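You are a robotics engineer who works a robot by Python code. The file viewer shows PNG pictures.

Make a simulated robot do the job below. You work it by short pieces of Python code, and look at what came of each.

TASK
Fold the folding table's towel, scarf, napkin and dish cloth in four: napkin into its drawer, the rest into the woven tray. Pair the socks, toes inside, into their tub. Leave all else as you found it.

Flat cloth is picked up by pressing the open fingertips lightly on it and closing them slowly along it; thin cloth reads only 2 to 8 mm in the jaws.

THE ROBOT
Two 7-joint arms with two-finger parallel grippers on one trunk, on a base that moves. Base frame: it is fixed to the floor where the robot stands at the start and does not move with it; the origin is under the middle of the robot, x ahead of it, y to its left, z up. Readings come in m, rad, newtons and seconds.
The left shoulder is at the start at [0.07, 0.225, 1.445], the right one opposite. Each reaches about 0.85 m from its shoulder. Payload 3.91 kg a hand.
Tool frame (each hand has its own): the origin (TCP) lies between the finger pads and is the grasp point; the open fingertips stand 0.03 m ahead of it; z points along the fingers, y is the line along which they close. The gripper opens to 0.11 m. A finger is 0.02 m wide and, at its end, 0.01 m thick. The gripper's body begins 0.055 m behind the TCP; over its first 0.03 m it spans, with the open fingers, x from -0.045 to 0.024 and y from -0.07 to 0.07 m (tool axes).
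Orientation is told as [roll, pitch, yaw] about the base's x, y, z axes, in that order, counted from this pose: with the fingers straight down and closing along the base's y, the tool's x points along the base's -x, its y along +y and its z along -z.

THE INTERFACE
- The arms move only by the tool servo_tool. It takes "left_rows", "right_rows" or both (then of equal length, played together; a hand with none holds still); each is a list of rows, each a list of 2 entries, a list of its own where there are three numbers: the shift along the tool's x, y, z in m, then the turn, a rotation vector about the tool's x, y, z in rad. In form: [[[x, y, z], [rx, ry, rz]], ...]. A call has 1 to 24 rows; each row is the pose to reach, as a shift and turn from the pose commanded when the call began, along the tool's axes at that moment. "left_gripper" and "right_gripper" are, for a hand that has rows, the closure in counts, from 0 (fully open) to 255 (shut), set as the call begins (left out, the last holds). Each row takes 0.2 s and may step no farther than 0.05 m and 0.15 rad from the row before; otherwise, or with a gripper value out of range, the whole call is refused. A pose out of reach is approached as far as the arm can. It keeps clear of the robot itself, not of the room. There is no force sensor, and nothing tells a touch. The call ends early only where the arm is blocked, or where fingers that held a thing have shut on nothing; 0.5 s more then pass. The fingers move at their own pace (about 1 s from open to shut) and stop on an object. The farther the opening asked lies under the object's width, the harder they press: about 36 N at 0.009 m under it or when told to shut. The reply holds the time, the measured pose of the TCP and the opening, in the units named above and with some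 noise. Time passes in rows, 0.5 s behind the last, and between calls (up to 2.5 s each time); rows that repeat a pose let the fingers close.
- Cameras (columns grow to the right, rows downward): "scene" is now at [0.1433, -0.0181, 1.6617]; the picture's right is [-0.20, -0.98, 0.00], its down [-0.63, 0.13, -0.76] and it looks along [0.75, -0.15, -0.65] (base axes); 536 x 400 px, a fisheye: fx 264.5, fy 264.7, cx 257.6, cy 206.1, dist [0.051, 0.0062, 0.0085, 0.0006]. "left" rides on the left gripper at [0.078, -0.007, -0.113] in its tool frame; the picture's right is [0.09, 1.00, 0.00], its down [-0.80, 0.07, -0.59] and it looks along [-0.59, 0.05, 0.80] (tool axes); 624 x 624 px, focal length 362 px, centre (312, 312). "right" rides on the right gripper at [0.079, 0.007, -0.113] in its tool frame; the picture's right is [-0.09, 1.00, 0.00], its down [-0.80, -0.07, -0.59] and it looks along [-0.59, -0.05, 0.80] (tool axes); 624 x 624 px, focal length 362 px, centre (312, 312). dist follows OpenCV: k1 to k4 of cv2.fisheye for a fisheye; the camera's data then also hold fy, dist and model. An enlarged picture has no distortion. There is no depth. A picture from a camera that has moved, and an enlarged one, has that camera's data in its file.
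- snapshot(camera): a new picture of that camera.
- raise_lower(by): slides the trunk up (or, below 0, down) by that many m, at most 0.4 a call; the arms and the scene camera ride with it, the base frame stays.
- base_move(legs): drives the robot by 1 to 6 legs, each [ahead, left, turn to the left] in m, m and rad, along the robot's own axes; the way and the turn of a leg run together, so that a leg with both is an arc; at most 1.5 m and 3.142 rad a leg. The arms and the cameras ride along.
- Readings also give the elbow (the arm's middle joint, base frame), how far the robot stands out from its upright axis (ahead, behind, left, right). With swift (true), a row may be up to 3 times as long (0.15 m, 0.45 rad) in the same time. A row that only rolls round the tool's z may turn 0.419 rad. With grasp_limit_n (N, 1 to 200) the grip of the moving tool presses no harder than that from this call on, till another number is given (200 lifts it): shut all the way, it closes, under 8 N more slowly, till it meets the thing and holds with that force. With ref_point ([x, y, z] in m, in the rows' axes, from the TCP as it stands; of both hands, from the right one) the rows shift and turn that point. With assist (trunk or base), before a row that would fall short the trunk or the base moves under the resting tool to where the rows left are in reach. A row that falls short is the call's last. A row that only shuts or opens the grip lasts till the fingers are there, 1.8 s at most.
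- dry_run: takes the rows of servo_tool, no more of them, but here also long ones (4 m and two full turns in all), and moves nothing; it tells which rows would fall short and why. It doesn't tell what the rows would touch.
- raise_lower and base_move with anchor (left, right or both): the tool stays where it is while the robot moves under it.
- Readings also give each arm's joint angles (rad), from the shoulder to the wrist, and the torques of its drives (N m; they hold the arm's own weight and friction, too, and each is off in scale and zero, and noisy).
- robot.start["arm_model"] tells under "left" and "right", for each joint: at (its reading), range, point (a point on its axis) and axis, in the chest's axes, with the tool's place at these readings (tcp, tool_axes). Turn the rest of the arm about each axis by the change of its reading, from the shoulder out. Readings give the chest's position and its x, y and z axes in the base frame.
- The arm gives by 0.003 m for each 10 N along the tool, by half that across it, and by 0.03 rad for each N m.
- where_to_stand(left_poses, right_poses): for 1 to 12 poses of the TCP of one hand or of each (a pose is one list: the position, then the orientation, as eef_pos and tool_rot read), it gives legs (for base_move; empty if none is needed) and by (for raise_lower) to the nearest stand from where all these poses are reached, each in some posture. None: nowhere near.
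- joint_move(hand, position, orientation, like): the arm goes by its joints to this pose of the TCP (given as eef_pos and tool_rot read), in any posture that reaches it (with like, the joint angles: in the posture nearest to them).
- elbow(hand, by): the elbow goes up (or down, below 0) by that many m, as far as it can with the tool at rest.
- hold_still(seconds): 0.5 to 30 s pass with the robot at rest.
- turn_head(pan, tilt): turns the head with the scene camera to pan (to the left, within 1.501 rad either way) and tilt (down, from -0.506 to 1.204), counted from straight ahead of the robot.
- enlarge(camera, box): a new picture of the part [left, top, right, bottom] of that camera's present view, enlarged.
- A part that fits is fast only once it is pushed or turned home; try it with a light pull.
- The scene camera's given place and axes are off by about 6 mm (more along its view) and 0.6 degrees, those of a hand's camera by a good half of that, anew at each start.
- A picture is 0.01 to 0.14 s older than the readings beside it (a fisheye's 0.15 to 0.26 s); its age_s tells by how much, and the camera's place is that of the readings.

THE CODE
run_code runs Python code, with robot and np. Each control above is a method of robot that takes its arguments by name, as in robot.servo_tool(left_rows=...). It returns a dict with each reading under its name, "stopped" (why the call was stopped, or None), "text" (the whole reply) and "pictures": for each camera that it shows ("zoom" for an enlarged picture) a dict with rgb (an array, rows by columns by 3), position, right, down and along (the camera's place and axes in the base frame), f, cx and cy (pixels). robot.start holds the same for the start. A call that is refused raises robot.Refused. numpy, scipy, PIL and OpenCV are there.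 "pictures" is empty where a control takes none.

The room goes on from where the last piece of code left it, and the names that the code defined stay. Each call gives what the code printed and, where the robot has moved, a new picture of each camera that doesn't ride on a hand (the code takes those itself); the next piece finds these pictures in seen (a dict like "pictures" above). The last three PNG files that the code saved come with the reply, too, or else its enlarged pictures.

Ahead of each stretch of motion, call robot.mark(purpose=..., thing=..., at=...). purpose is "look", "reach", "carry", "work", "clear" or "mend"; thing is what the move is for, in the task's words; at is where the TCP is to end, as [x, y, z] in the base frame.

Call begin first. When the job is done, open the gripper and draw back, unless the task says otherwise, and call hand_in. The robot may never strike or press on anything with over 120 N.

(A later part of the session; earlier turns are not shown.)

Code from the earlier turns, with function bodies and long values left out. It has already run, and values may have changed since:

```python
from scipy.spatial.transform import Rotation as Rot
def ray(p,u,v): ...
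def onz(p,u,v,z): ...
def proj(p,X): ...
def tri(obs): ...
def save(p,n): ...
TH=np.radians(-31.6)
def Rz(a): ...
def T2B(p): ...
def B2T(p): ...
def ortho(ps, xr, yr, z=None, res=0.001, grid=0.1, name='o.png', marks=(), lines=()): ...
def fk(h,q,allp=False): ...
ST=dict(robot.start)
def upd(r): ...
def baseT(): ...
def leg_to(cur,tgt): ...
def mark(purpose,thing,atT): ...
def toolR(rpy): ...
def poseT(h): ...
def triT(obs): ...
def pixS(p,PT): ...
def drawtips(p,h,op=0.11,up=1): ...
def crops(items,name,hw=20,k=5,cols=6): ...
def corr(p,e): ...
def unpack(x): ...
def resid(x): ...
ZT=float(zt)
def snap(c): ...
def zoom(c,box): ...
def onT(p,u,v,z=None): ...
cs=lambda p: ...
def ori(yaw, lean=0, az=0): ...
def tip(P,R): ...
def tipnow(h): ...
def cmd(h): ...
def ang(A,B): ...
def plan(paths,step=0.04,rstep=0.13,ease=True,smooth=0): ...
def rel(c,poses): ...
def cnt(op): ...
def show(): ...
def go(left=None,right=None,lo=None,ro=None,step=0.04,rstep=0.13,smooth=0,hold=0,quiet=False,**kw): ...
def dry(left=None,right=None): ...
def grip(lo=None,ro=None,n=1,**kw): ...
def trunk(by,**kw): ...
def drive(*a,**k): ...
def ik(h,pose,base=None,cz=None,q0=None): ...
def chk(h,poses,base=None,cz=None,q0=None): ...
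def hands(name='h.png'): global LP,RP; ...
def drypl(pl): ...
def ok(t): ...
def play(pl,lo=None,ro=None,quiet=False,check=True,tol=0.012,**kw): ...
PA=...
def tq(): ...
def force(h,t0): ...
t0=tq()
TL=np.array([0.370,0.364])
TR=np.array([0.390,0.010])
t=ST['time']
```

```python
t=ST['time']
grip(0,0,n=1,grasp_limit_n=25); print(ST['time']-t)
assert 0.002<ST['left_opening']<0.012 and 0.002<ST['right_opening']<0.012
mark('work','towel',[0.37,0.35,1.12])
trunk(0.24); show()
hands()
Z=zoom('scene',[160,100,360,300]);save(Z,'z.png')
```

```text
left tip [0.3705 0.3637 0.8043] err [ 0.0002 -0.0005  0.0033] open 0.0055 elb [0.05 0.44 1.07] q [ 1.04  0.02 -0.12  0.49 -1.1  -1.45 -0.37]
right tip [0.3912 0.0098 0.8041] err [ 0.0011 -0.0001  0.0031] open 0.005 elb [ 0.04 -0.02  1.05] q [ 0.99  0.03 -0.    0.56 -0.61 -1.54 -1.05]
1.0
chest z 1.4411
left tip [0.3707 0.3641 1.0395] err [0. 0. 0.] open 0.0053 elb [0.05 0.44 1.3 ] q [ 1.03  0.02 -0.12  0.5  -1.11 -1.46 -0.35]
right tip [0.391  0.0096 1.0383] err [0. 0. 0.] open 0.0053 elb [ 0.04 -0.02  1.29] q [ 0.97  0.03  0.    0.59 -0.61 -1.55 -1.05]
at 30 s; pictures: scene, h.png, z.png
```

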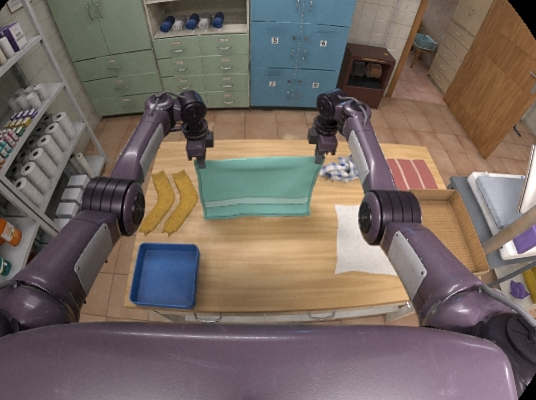

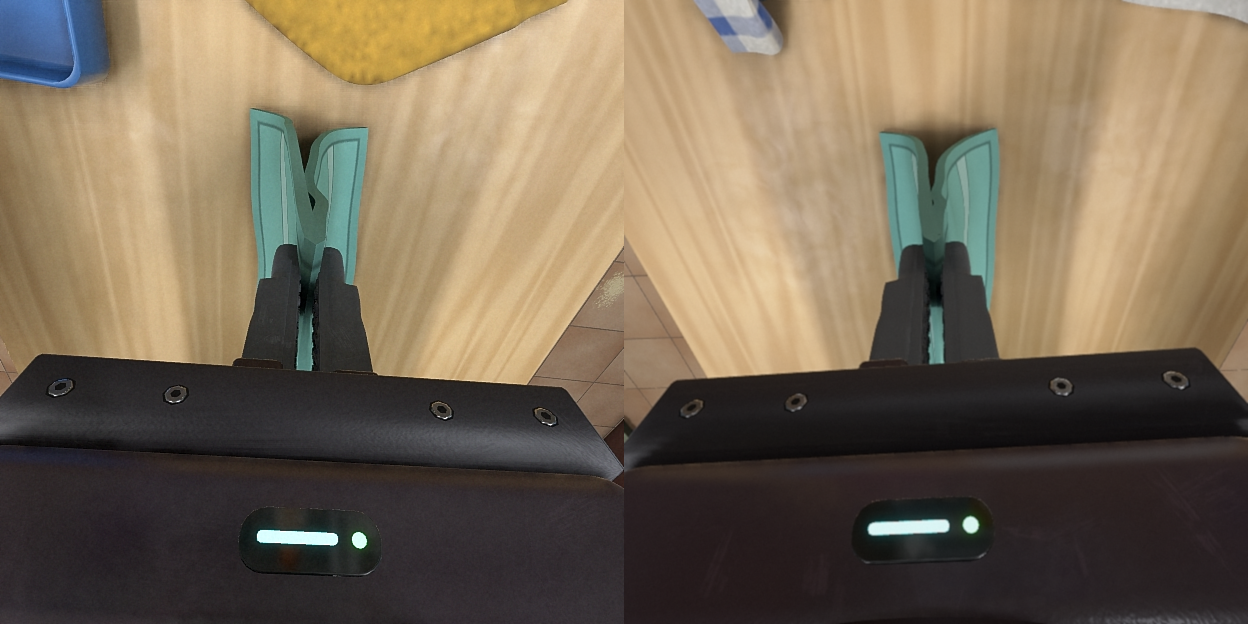

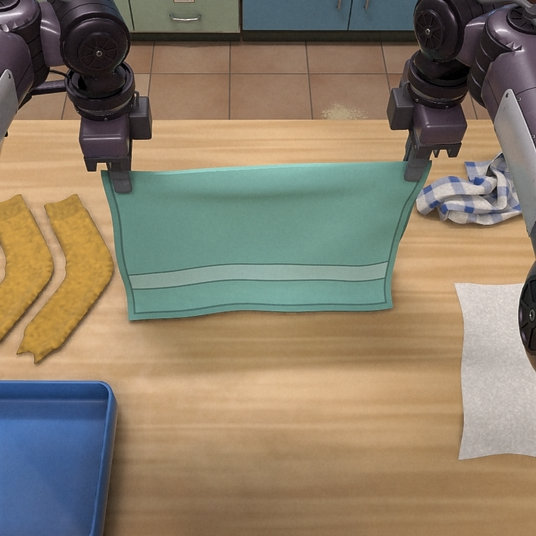

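```python
def pair(c,w,yaw,z,lean=0,az=None,li=0):
    # two hands, w apart, about centre c; yaw 0: left hand on +Y; cameras outward
    d=Rz(np.radians(yaw))@[0,1,0]; c=np.array([c[0],c[1],z]); az=yaw if az is None else az
    def o(s):
        R=ori(yaw-90*s,lean,az)
        return R@Rot.from_rotvec([0,-np.radians(li),0]).as_matrix() if li else R
    return tip(c+d*w/2,o(1)),tip(c-d*w/2,o(-1))
def pairs(lst): 
    a=[pair(*x) for x in lst]; return [p[0] for p in a],[p[1] for p in a]
W=np.linalg.norm(tipnow('left')-tipnow('right'));print(W)
LAY=[((0.392,0.175),W,2,1.075,5),((0.35,0.165),W,0,1.05,8),((0.24,0.16),W,0,0.945,20),((0.14,0.16),W,0,0.84,30),((0.105,0.16),W,0,0.813,32)]
l,r=pairs(LAY);print(drypl(plan({'left':l,'right':r},step=0.025)))
for yaw in(-90,-75,90):
  for li in (0,15):
    l,r=pairs([((0.28,0.17),0.3,yaw/2,1.05),((0.225,0.16),0.23,yaw,1.04,0,None,li)])
    print(yaw,li,drypl(plan({'left':l,'right':r})))
print(pair((0,0),0.2,0,1,0,None,15)[0][1][:,2])
```

```text
0.3551502415319141
every row is in reach
-90 0 right hand would fall short: row 8, 9, 10, 11, 12, 13, 14 (row 8: the arm would meet the robot's body; short by 0.009 m and 0.052 rad; another posture of the arm reaches the last pose; with assist the robot looks for a place from which the rows are in reach)
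-90 15 left hand would fall short: row 10, 11, 12, 13, 14 (row 10: the arm is stretched; short by 0.008 m and 0.052 rad; no clear posture reaches the last pose from here; it does with the base 0.071 m ahead and -0.071 to the left; it does with the tool turned by [-0.279, -0.436, 0.0] rad about the base axes; with assist the robot looks for a place from which the rows are in reach)
right hand would fall short: row 8, 9, 10, 11, 12, 13, 14 (row 8: the arm would meet the robot's body; short by 0.009 m and 0.07 rad; another posture of the arm reaches the last pose; with assist the robot looks for a place from which the rows are in reach)
-75 0 right hand would fall short: row 8, 9, 10, 11, 12 (row 8: the arm would meet the robot's body; short by 0.009 m and 0.052 rad; another posture of the arm reaches the last pose; with assist the robot looks for a place from which the rows are in reach)
-75 15 left hand would fall short: row 11, 12 (row 11: the arm is stretched; short by 0.016 m and 0.105 rad; the last pose is in reach with the trunk moved by -0.1 m; with assist the robot looks for a place from which the rows are in reach)
right hand would fall short: row 9, 10, 11, 12 (row 9: the arm would meet the robot's body; short by 0.021 m and 0.122 rad; another posture of the arm reaches the last pose; with assist the robot looks for a place from which the rows are in reach)
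90 0 left hand would fall short: row 6, 7, 8, 9, 10, 11, 12, 13 (row 6: the arm would meet the robot's body; short by 0.011 m and 0.035 rad; another posture of the arm reaches the last pose; with assist the robot looks for a place from which the rows are in reach)
90 15 left hand would fall short: row 6, 7, 8, 9, 10, 11, 12, 13 (row 6: the arm would meet the robot's body; short by 0.017 m and 0.052 rad; another posture of the arm reaches the last pose; with assist the robot looks for a place from which the rows are in reach)
right hand would fall short: row 13 (row 13: the arm is stretched; short by 0.006 m and 0.052 rad; the last pose is in reach with the trunk moved by -0.05 m; with assist the robot looks for a place from which the rows are in reach)
[ 0.     -0.2588 -0.9659]
at 30 s; pictures: scene
```

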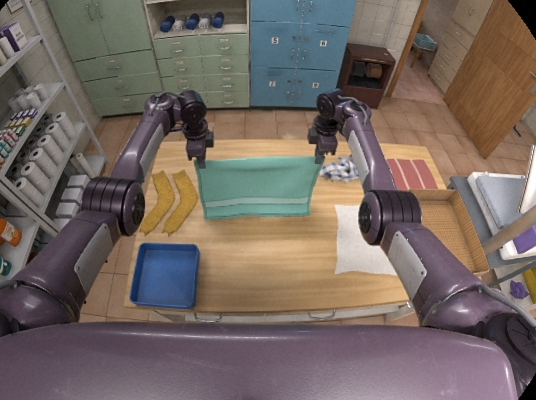

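```python
mark('work','towel',[0.09,0.34,0.84])
l,r=pairs(LAY)
go(l,r,step=0.022,smooth=1)
hands()
def top(xr=(-0.1,0.8),yr=(-0.75,0.7),res=0.0013,z=None,name='o.png',**k):
    global SP,ZP
    SP=snap('scene')
    c=np.array([[x,y,ZT] for x in xr for y in yr]+[[np.mean(xr),y,ZT] for y in yr]+[[x,np.mean(yr),ZT] for x in xr]); uv=pixS(SP,c)
    lo=np.maximum(uv.min(0),0);hi=np.minimum(uv.max(0),[536,400]); ZP=zoom('scene',[*lo,*hi])
    return ortho([SP,ZP],xr,yr,z=z,res=res,name=name,**k)
_=top((0,0.5),(-0.15,0.45),0.0007,grid=0.05)
```

```text
left tip [0.104  0.3386 0.8147] err [-0.001   0.0011  0.0017] open 0.0053 elb [-0.15  0.61  1.2 ] q [ 0.26  0.64 -1.4   1.57  0.31 -0.87 -0.38]
right tip [ 0.1025 -0.017   0.8154] err [-0.0025  0.0005  0.0024] open 0.0053 elb [-0.29 -0.16  1.19] q [-0.33  0.55 -0.5   1.62  0.1  -0.61 -0.91]
at 35 s; pictures: scene, h.png, o.png
```

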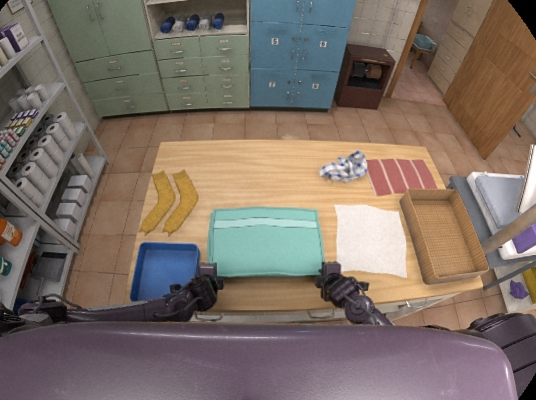

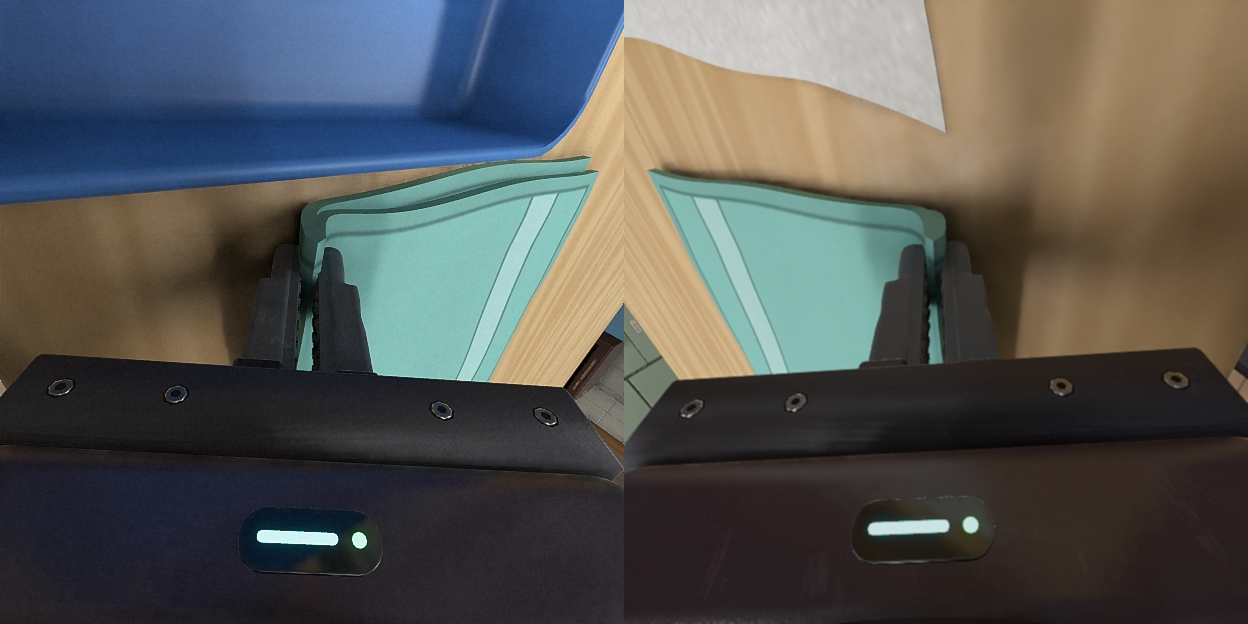

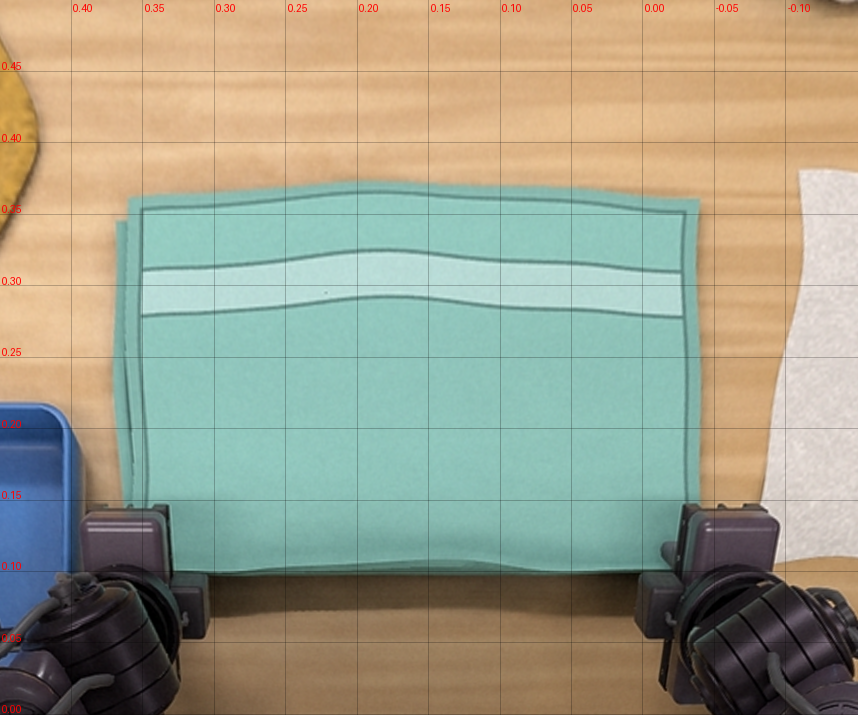

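```python
mark('clear','towel',[0.05,0.34,0.92])
l,r=pairs([((0.103,0.16),W,0,0.817,32)])
go(l,r,lo=0.028,ro=0.028,hold=2,quiet=True)
l,r=pairs([((0.07,0.16),W,0,0.845,32),((0.06,0.16),W-0.02,0,0.90,25)])
go(l,r,step=0.025,smooth=1)
hands()
_=top((0,0.5),(-0.15,0.45),0.0007,grid=0.05,z=0.808)
```

```text
left tip [0.0593 0.3295 0.9016] err [-0.0007  0.002   0.0016] open 0.0283 elb [-0.18  0.64  1.22] q [ 0.14  0.78 -1.2   1.97  0.08 -1.14 -0.33]
right tip [ 0.0577 -0.0075  0.9017] err [-0.0024  0.0002  0.0016] open 0.0283 elb [-0.32 -0.19  1.22] q [-0.51  0.67 -0.36  2.02 -0.08 -0.92 -0.77]
at 38 s; pictures: scene, h.png, o.png
```

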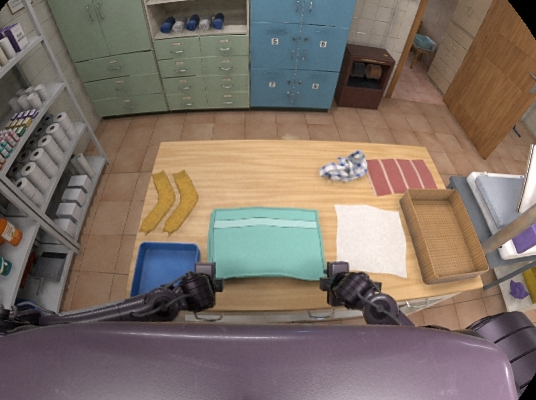

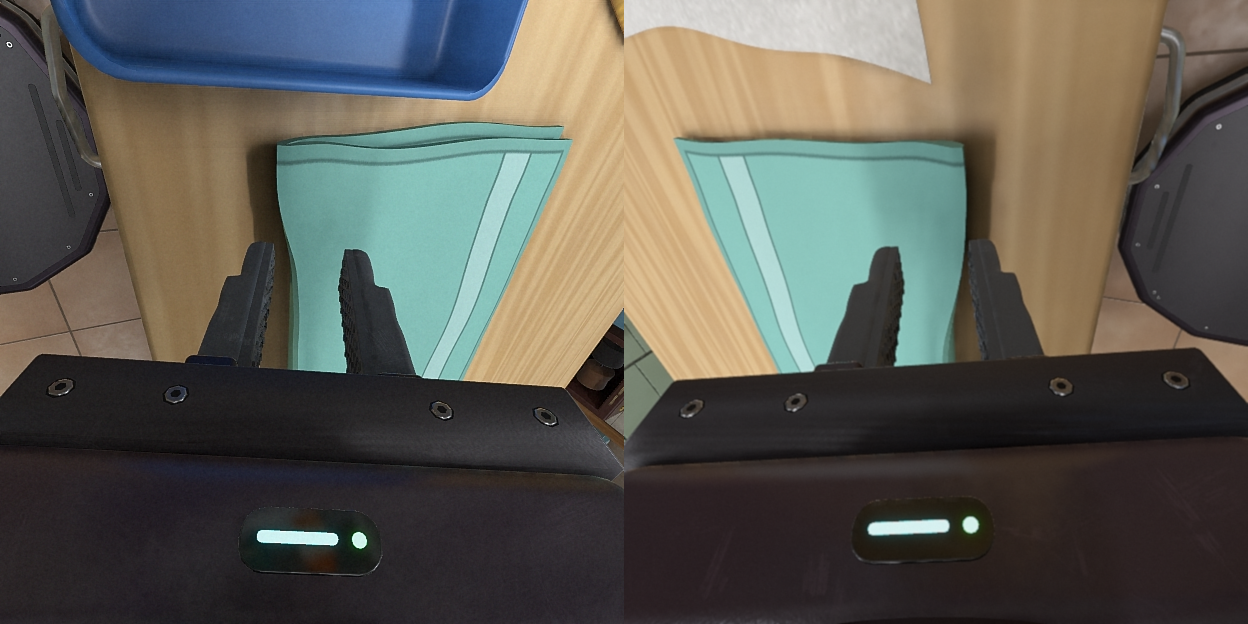

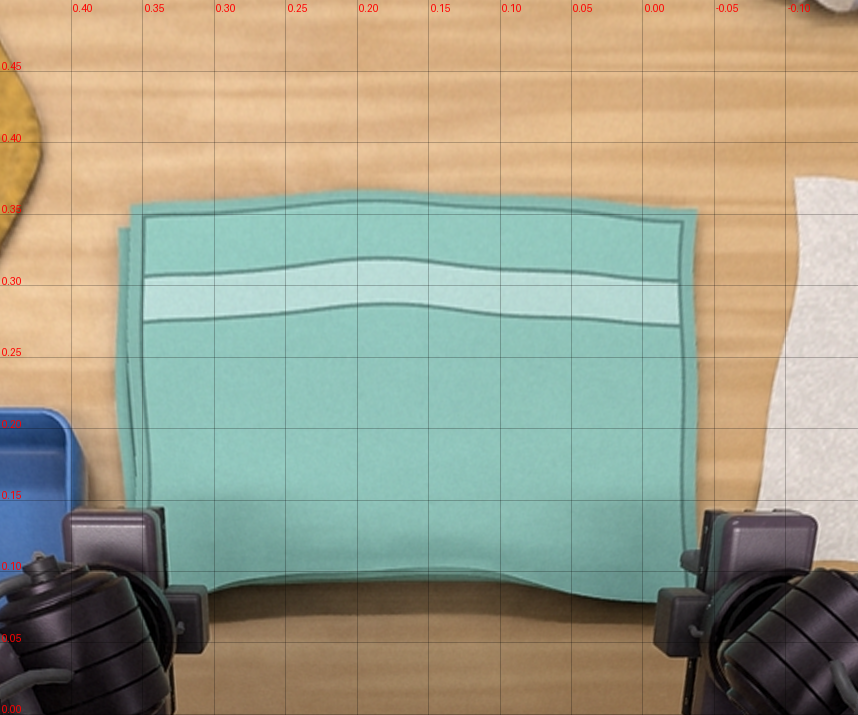

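```python
a=zoom('left',[230,110,430,380]);b=zoom('right',[200,110,400,380]);save(np.hstack([a['rgb'],b['rgb']]),'h.png')
c=zoom('scene',[205,230,330,300]);save(c,'z.png')
SPc=SP
print(triT([(LP,277,146),(SP,*pixS(SP,[0.078,0.355,0.808]))]))
for z in(0.805,0.815,0.825,0.835): print(z,onT(LP,277,146,z),onT(LP,298,350,z),onT(RP,964-624,144,z),onT(RP,946-624,350,z),onT(SP,*pixS(SP,[0.1,0.17,0.808]),z))
```

```text
(array([0.0808, 0.3563, 0.8013]), array([0.0008, 0.0008]))
0.805 [0.0802 0.3573 0.805 ] [0.1059 0.1806 0.805 ] [ 0.0814 -0.0355  0.805 ] [0.1066 0.1423 0.805 ] [0.101  0.1698 0.805 ]
0.815 [0.0763 0.3597 0.815 ] [0.1009 0.1909 0.815 ] [ 0.0774 -0.0378  0.815 ] [0.1014 0.1321 0.815 ] [0.0978 0.1703 0.815 ]
0.825 [0.0725 0.362  0.825 ] [0.0959 0.2013 0.825 ] [ 0.0733 -0.04    0.825 ] [0.0962 0.1218 0.825 ] [0.0946 0.1708 0.825 ]
0.835 [0.0686 0.3644 0.835 ] [0.0909 0.2116 0.835 ] [ 0.0692 -0.0423  0.835 ] [0.091  0.1116 0.835 ] [0.0914 0.1712 0.835 ]
at 38 s; pictures: h.png, z.png
```

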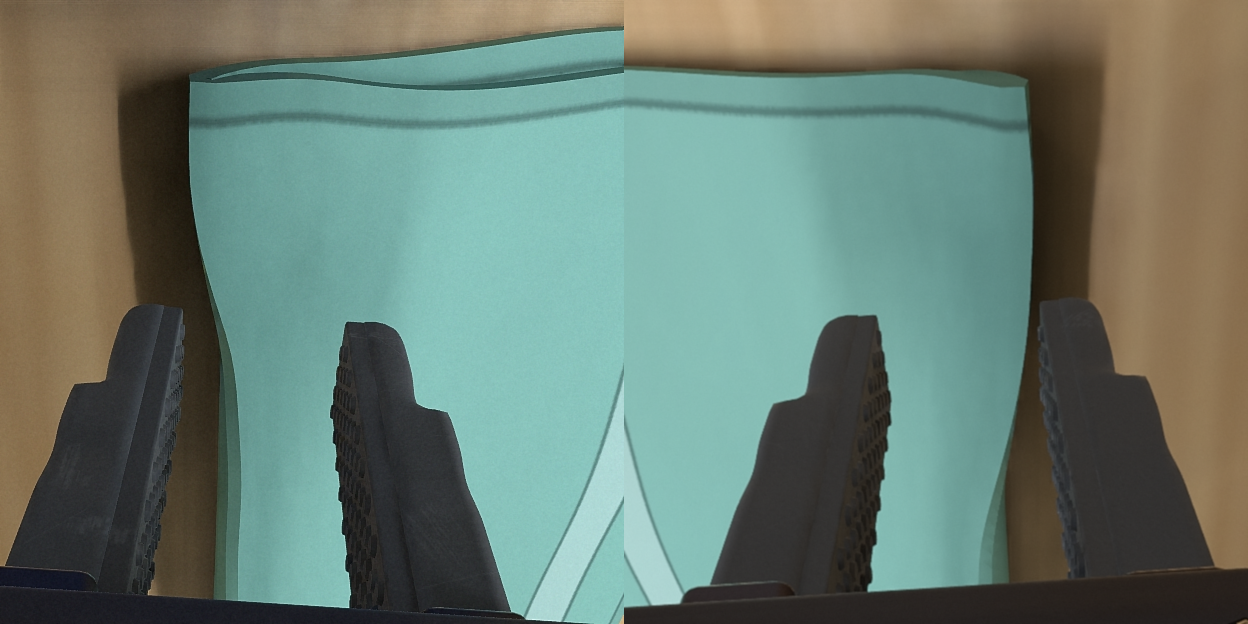

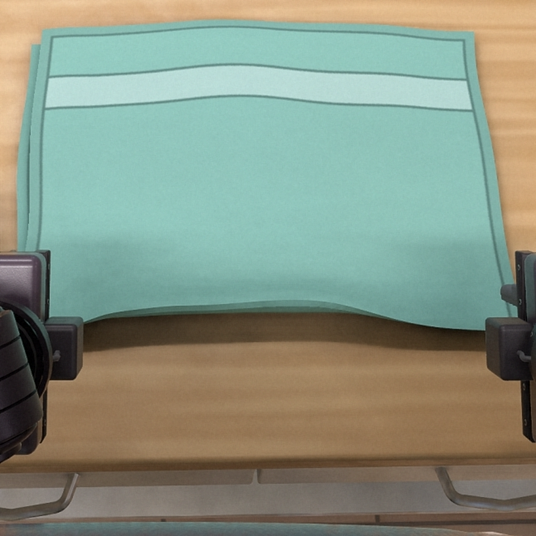

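```python
YM=0.163
for lean in (10,20):
  for z in (1.04,1.10):
    PA={'left':[tip([0.09,0.25,z-0.05],ori(-45,25)),tip([0.115,YM,z],ori(0,lean))],'right':[tip([0.22,0.05,z-0.05],ori(135,15)),tip([0.315,YM,z],ori(180))]}
    print(lean,z,drypl(plan(PA,smooth=1)))
```

```text
10 1.04 every row is in reach
10 1.1 left hand would fall short: row 13, 14 (row 13: the arm would meet the robot's body; short by 0.005 m and 0.052 rad; another posture of the arm reaches the last pose; with assist the robot looks for a place from which the rows are in reach)
20 1.04 every row is in reach
20 1.1 left hand would fall short: row 13, 14 (row 13: the arm would meet the other arm; short by 0.004 m and 0.035 rad; another posture of the arm reaches the last pose; with assist the robot looks for a place from which the rows are in reach)
at 38 s; pictures: scene
```

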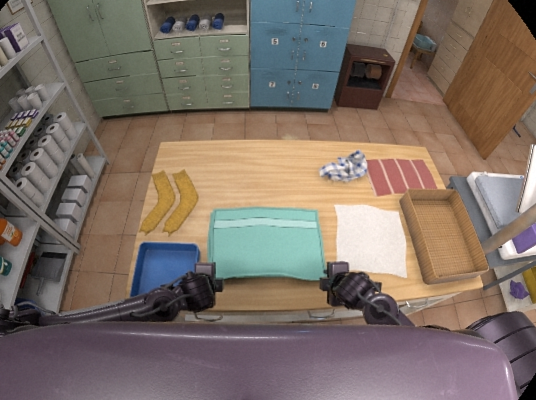

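```python
mark('reach','towel',[0.315,YM,0.835])
z=1.02
PA={'left':[tip([0.09,0.25,z-0.05],ori(-45,25)),tip([0.112,YM,z],ori(0,12))],'right':[tip([0.22,0.05,z-0.05],ori(135,15)),tip([0.315,YM,z],ori(180))]}
go(PA['left'],PA['right'],lo=0.075,ro=0.075,smooth=1)
trunk(-0.165);show();hands()
_=ortho([RP],(0.25,0.45),(0.03,0.3),z=ZT+0.008,res=0.0005,grid=0.05,name='o.png',marks=[(0.315,YM)])
_=ortho([LP],(0.0,0.2),(0.03,0.3),z=ZT+0.02,res=0.0005,grid=0.05,name='o2.png',marks=[(0.112,YM)])
```

```text
left tip [0.1109 0.1639 1.0213] err [-0.001   0.001   0.0014] open 0.0746 elb [-0.12  0.45  1.16] q [ 0.29  0.09 -1.08  1.77  0.63 -1.77  0.46]
right tip [0.3136 0.1626 1.0216] err [-0.0015 -0.0004  0.0016] open 0.0749 elb [0.01 0.04 1.26] q [ 0.83 -0.16 -0.1   0.74 -1.18 -1.6  -1.79]
chest z 1.2763
left tip [0.11   0.1646 0.8575] err [0. 0. 0.] open 0.0746 elb [-0.12  0.45  0.99] q [ 0.3   0.09 -1.08  1.78  0.65 -1.77  0.44]
right tip [0.3131 0.1627 0.8579] err [0. 0. 0.] open 0.0749 elb [0.01 0.04 1.09] q [ 0.83 -0.16 -0.1   0.75 -1.17 -1.61 -1.8 ]
at 44 s; pictures: scene, h.png, o.png, o2.png
```

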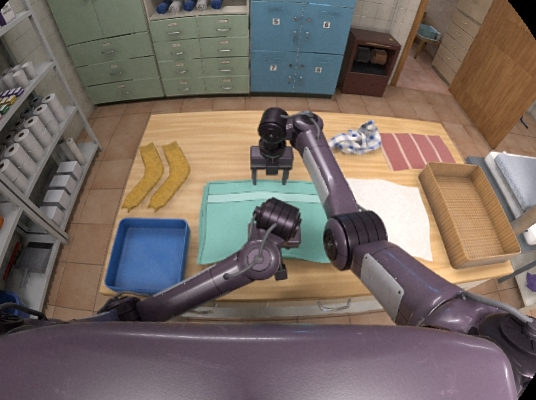

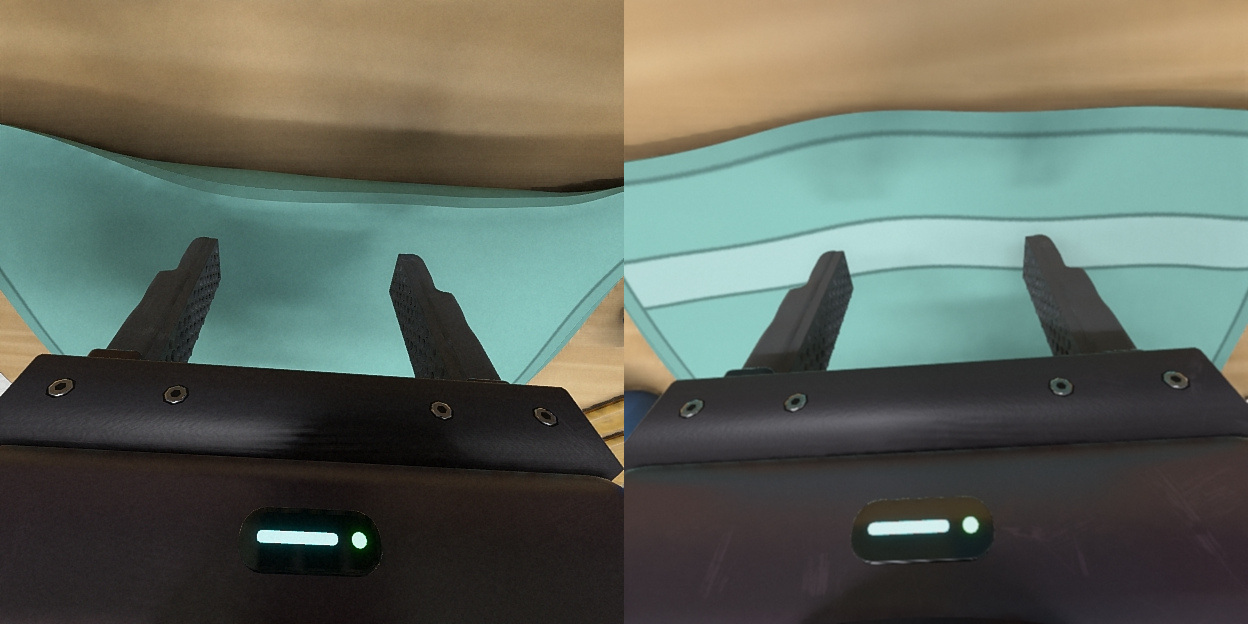

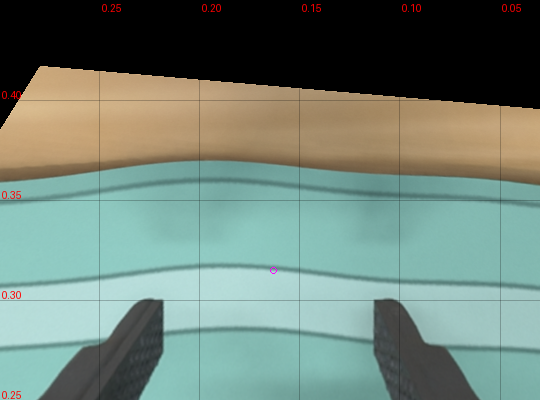

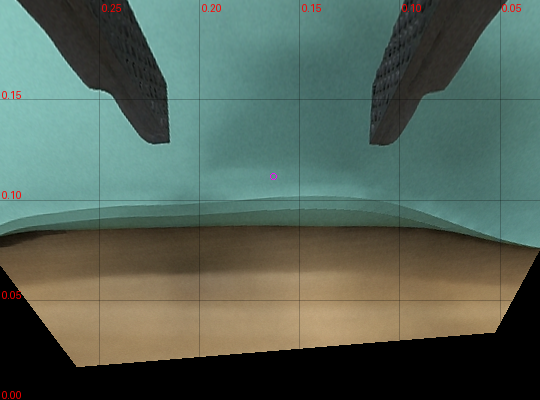

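```python
t0=tq()
go([tip([0.114,YM,0.822],ori(0,12)),tip([0.098,YM,0.8095],ori(0,12)),tip([0.098,YM,0.8055],ori(0,12))],
   [tip([0.316,YM,0.822],ori(180)),tip([0.318,YM,0.8095],ori(180)),tip([0.318,YM,0.8035],ori(180))],step=0.012)
print(force('left',t0),force('right',t0))
hands()
```

```text
left tip [0.0986 0.1617 0.8076] err [ 0.0003 -0.0012  0.0021] open 0.0746 elb [-0.15  0.45  0.98] q [ 0.21  0.08 -1.08  1.68  0.66 -1.61  0.44]
right tip [0.3173 0.1631 0.8073] err [-0.0008 -0.      0.0038] open 0.0749 elb [0.02 0.03 1.1 ] q [ 0.86 -0.1  -0.31  0.6  -0.95 -1.36 -1.93]
[3.9 1.5 6.7] [-4.2 -0.5  7.9]
at 46 s; pictures: scene, h.png
```

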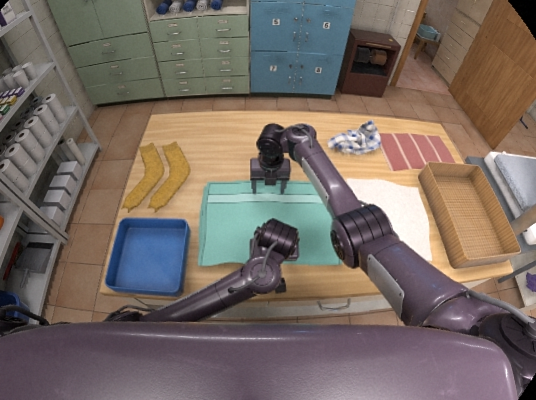

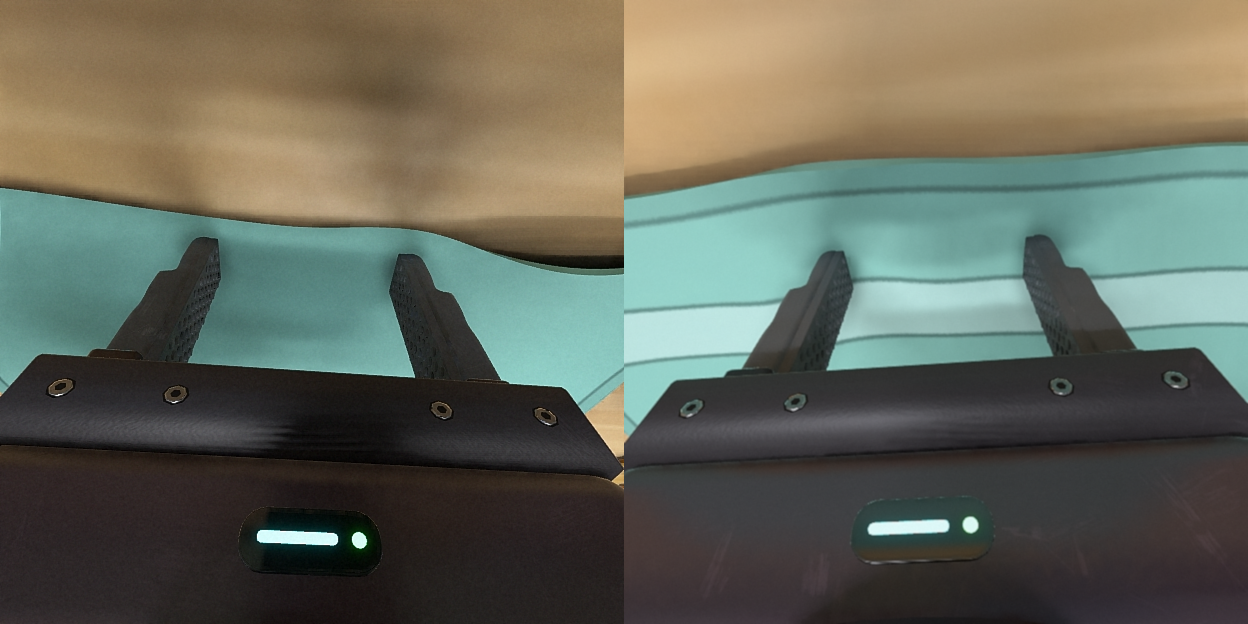

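```python
mark('work','towel',[0.318,YM,0.835])
t=ST['time']
grip(0,0,n=1,grasp_limit_n=7.8); print(ST['time']-t)
grip(0,0,n=1,grasp_limit_n=25); print(ST['time']-t)
hands()
```

```text
left tip [0.0989 0.162  0.8083] err [ 0.0007 -0.0009  0.0028] open 0.0197 elb [-0.15  0.45  0.98] q [ 0.21  0.08 -1.09  1.68  0.65 -1.62  0.44]
right tip [0.3186 0.1636 0.8072] err [0.0005 0.0006 0.0037] open 0.0182 elb [0.02 0.03 1.1 ] q [ 0.87 -0.1  -0.32  0.59 -0.95 -1.35 -1.92]
5.600000000000001
left tip [0.099  0.1612 0.8086] err [ 0.0007 -0.0019  0.0031] open 0.0101 elb [-0.14  0.45  0.98] q [ 0.22  0.08 -1.09  1.68  0.65 -1.62  0.45]
right tip [0.3185 0.1631 0.807 ] err [0.0006 0.     0.0035] open 0.005 elb [0.02 0.03 1.1 ] q [ 0.88 -0.1  -0.31  0.57 -0.95 -1.35 -1.93]
7.0
at 53 s; pictures: scene, h.png
```

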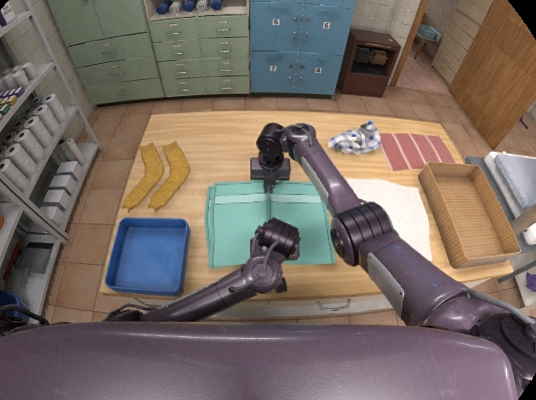

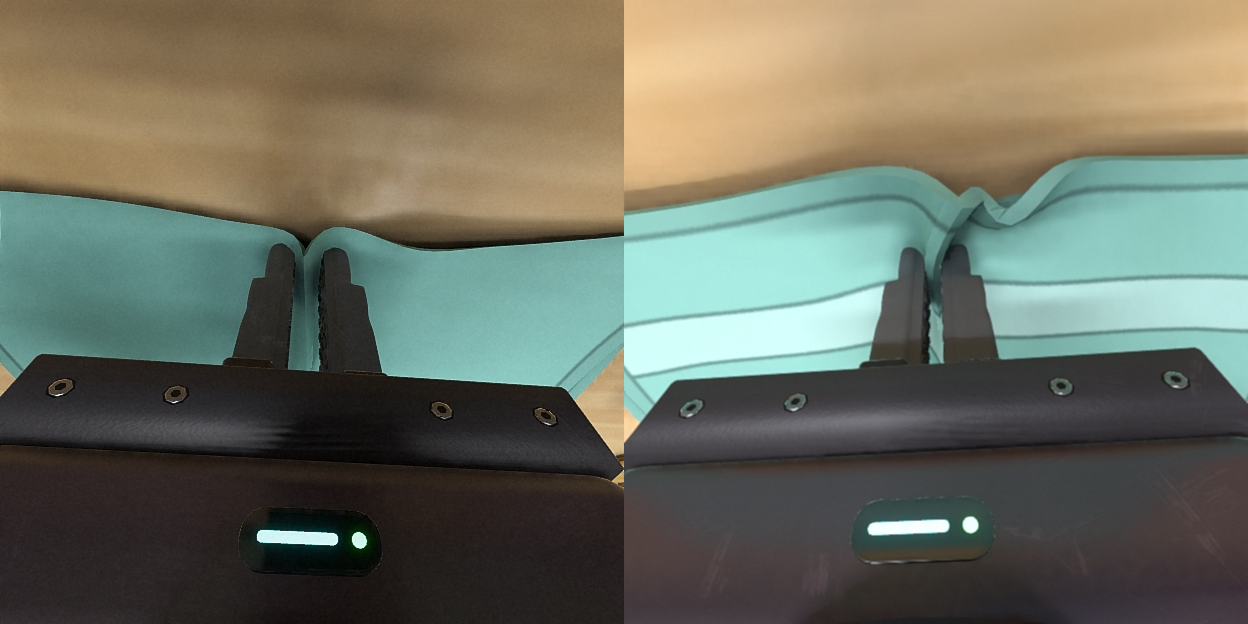

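```python
a=zoom('right',[210,120,470,380]);save(a,'h.png')
c=zoom('scene',[195,160,345,280]);save(c,'z.png')
_=ortho([RP],(0.25,0.45),(0.03,0.3),z=ZT+0.005,res=0.0004,grid=0.05,name='o.png')
```

```text
at 53 s; pictures: h.png, z.png, o.png
```

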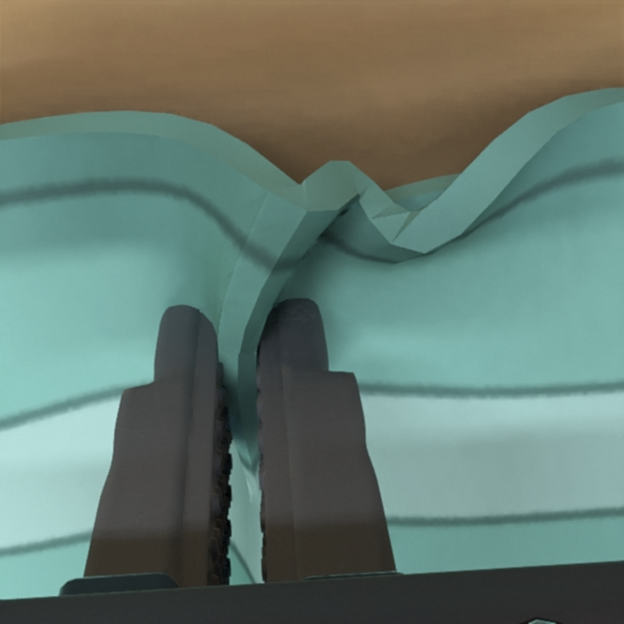

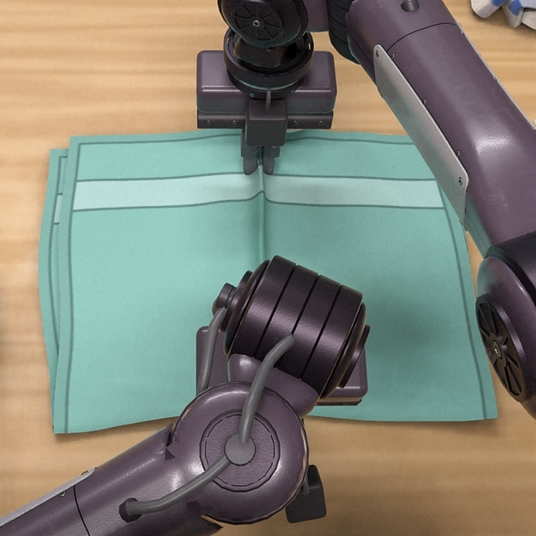

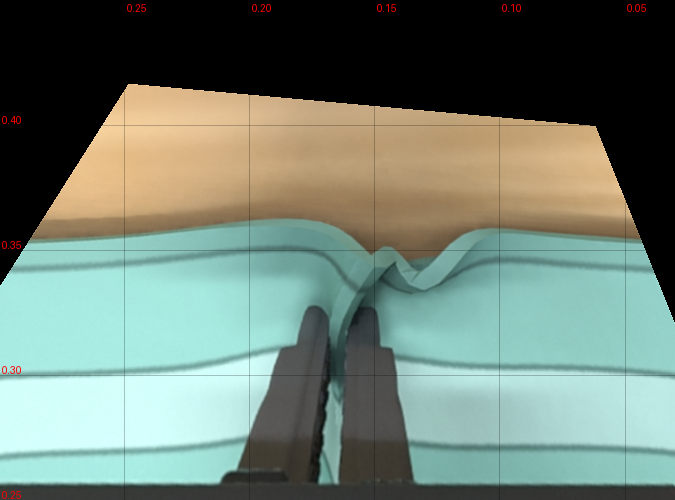

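```python
_=top((0,0.45),(-0.1,0.42),0.0006,grid=0.05,z=0.806)
a=zoom('right',[440,120,624,330]);b=zoom('right',[0,150,184,360]);save(np.hstack([b['rgb'],a['rgb']]),'h.png')
```

```text
at 53 s; pictures: o.png, h.png
```

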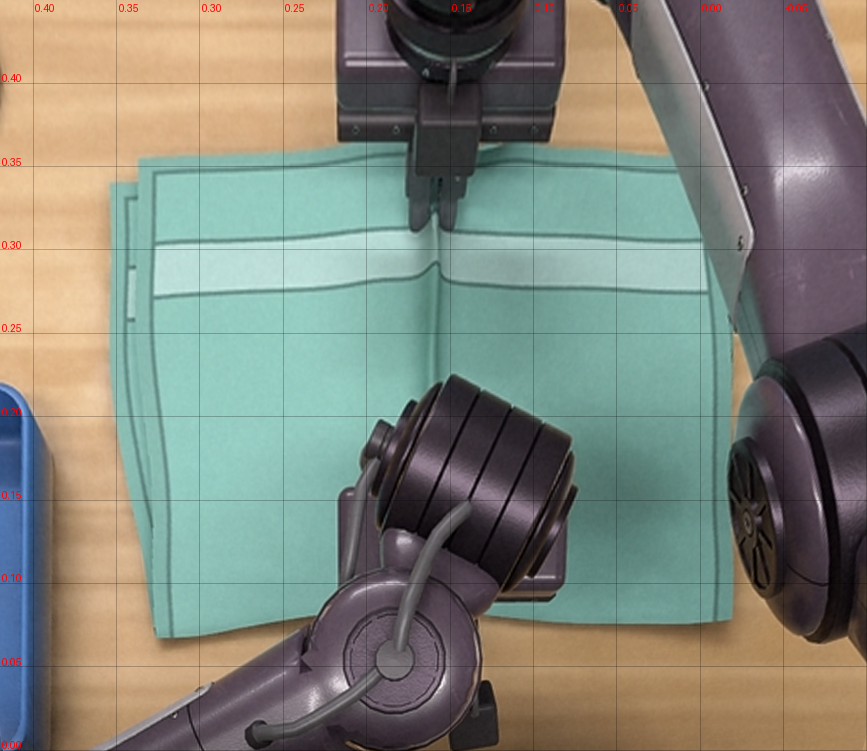

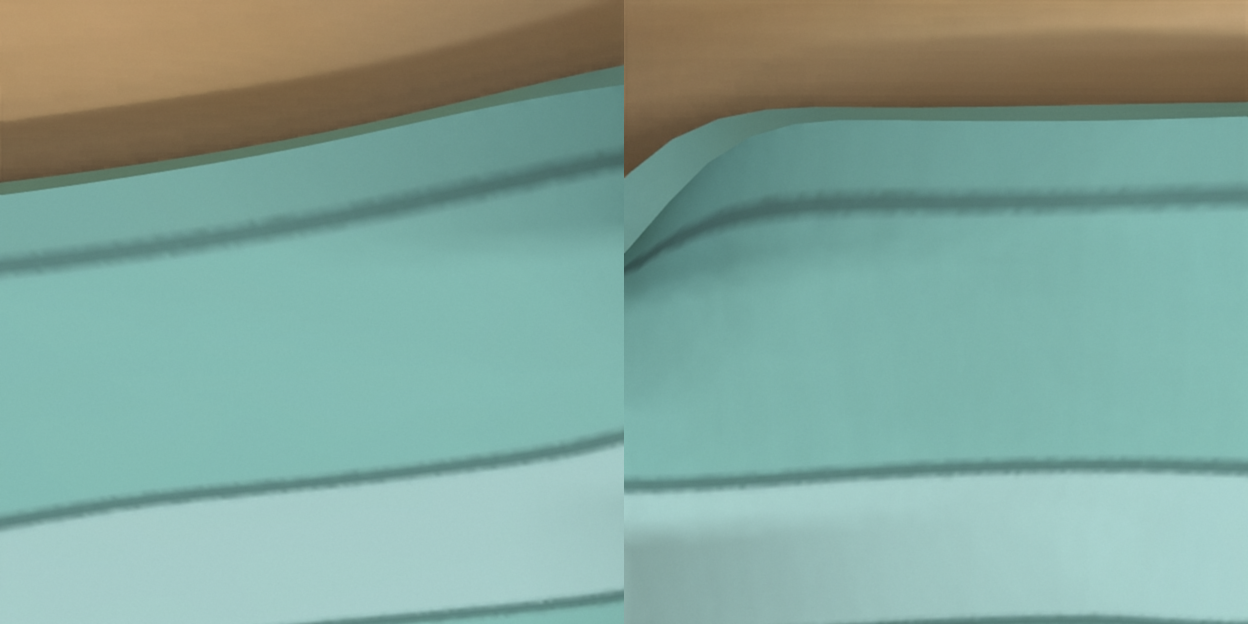

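```python
mark('work','towel',[0.318,YM,0.885])
go(tip([0.098,YM,0.858],ori(0,12)),tip([0.318,YM,0.856],ori(180)),step=0.012)
hands()
a=zoom('right',[180,80,480,380]);save(a,'z.png')
_=top((0,0.45),(-0.1,0.42),0.0006,grid=0.05,z=0.806)
```

```text
left tip [0.0984 0.1623 0.8569] err [ 0.0004 -0.0008 -0.0011] open 0.0098 elb [-0.12  0.46  0.99] q [ 0.31  0.11 -1.13  1.8   0.65 -1.78  0.5 ]
right tip [0.3175 0.1635 0.855 ] err [-0.0003  0.0004 -0.001 ] open 0.005 elb [0.02 0.04 1.1 ] q [ 0.87 -0.14 -0.14  0.68 -1.16 -1.55 -1.78]
at 55 s; pictures: scene, h.png, z.png, o.png
```

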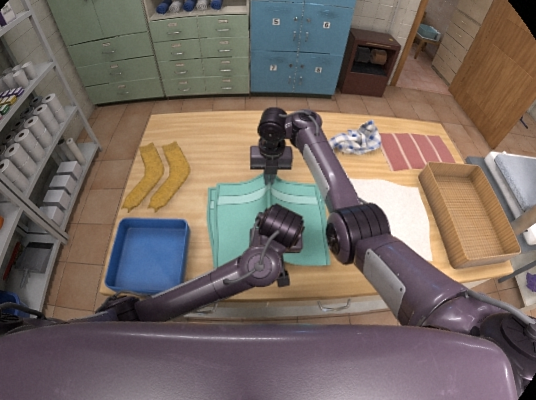

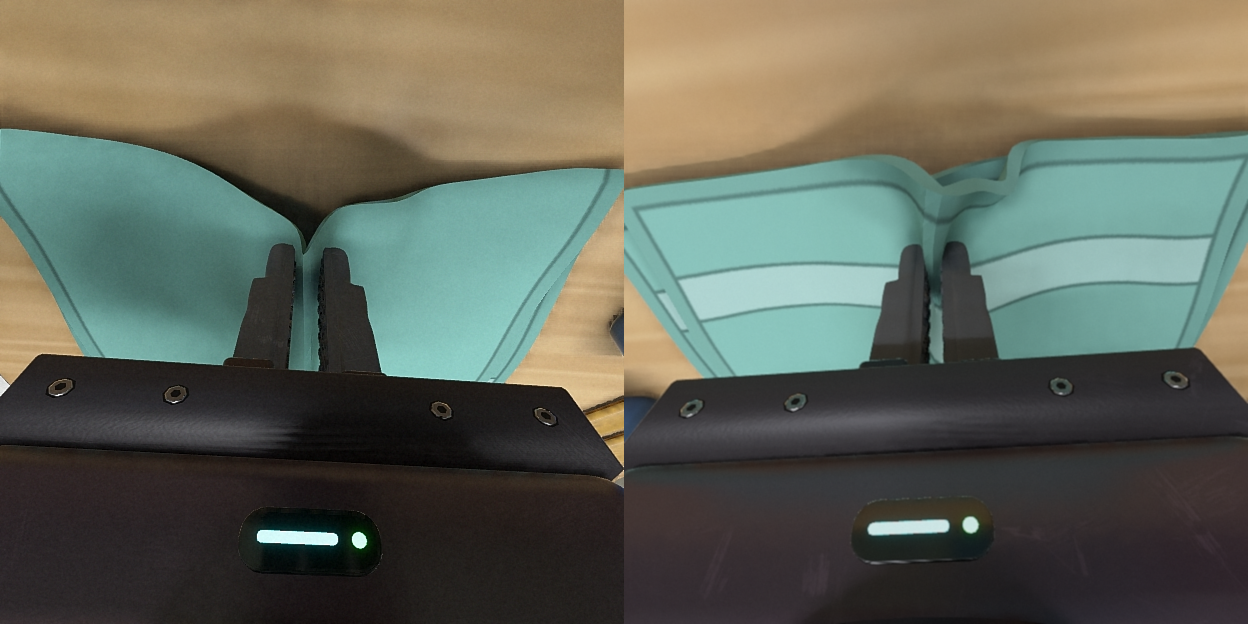

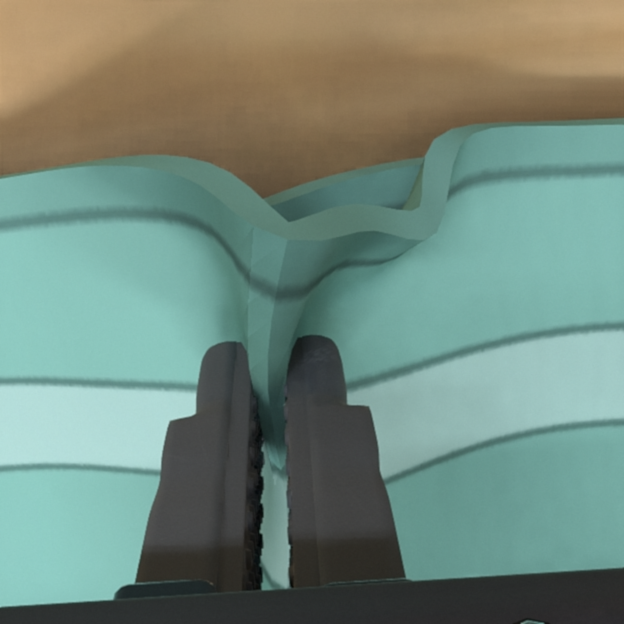

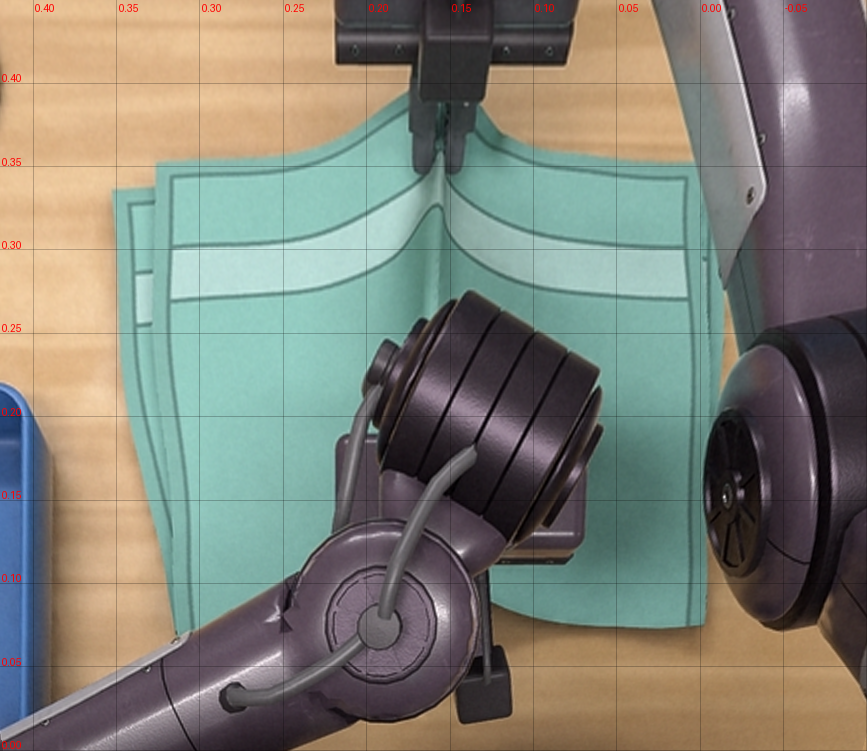

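```python
def onX(p,u,v,X,ax=0):
    o,d=ray(p,u,v);o=B2T(o);d=d@Rz(TH); return o+d*(X-o[ax])/d[ax]
for uv in[(268,203),(340,175),(420,158)]: print([onX(a,*uv,X) for X in(0.33,0.337,0.345)])
for uv in[(150,157),(230,180),(285,222),(415,215),(455,128)]: print(onX(a,*uv,0.358))
```

```text
[array([0.33  , 0.1646, 0.7661]), array([0.337 , 0.1637, 0.79  ]), array([0.345 , 0.1627, 0.8173])]
[array([0.33  , 0.1416, 0.7435]), array([0.337 , 0.1431, 0.7697]), array([0.345 , 0.1449, 0.7996])]
[array([0.33  , 0.1144, 0.7322]), array([0.337 , 0.1188, 0.7596]), array([0.345 , 0.1238, 0.7909])]
[0.358  0.1876 0.82  ]
[0.358  0.1686 0.8446]
[0.358  0.1583 0.8726]
[0.358  0.1377 0.875 ]
[0.358  0.1211 0.8204]
at 55 s; pictures: none, as the robot has not moved
```

```python
go(tip([0.098,YM,0.90],ori(0,15)),tip([0.318,YM,0.895],ori(180)),step=0.012)
hands()
a=zoom('right',[180,80,480,380]);save(a,'z.png')
_=top((0,0.45),(-0.1,0.42),0.0006,grid=0.05,z=0.806)
```

```text
left tip [0.0984 0.1623 0.8988] err [ 0.0005 -0.0008 -0.0012] open 0.0096 elb [-0.09  0.47  1.  ] q [ 0.4   0.14 -1.19  1.89  0.64 -1.88  0.58]
right tip [0.3179 0.1629 0.8934] err [-0.0001  0.0001 -0.0016] open 0.005 elb [0.02 0.05 1.1 ] q [ 0.87 -0.22  0.04  0.75 -1.26 -1.76 -1.76]
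at 56 s; pictures: scene, h.png, z.png, o.png
```

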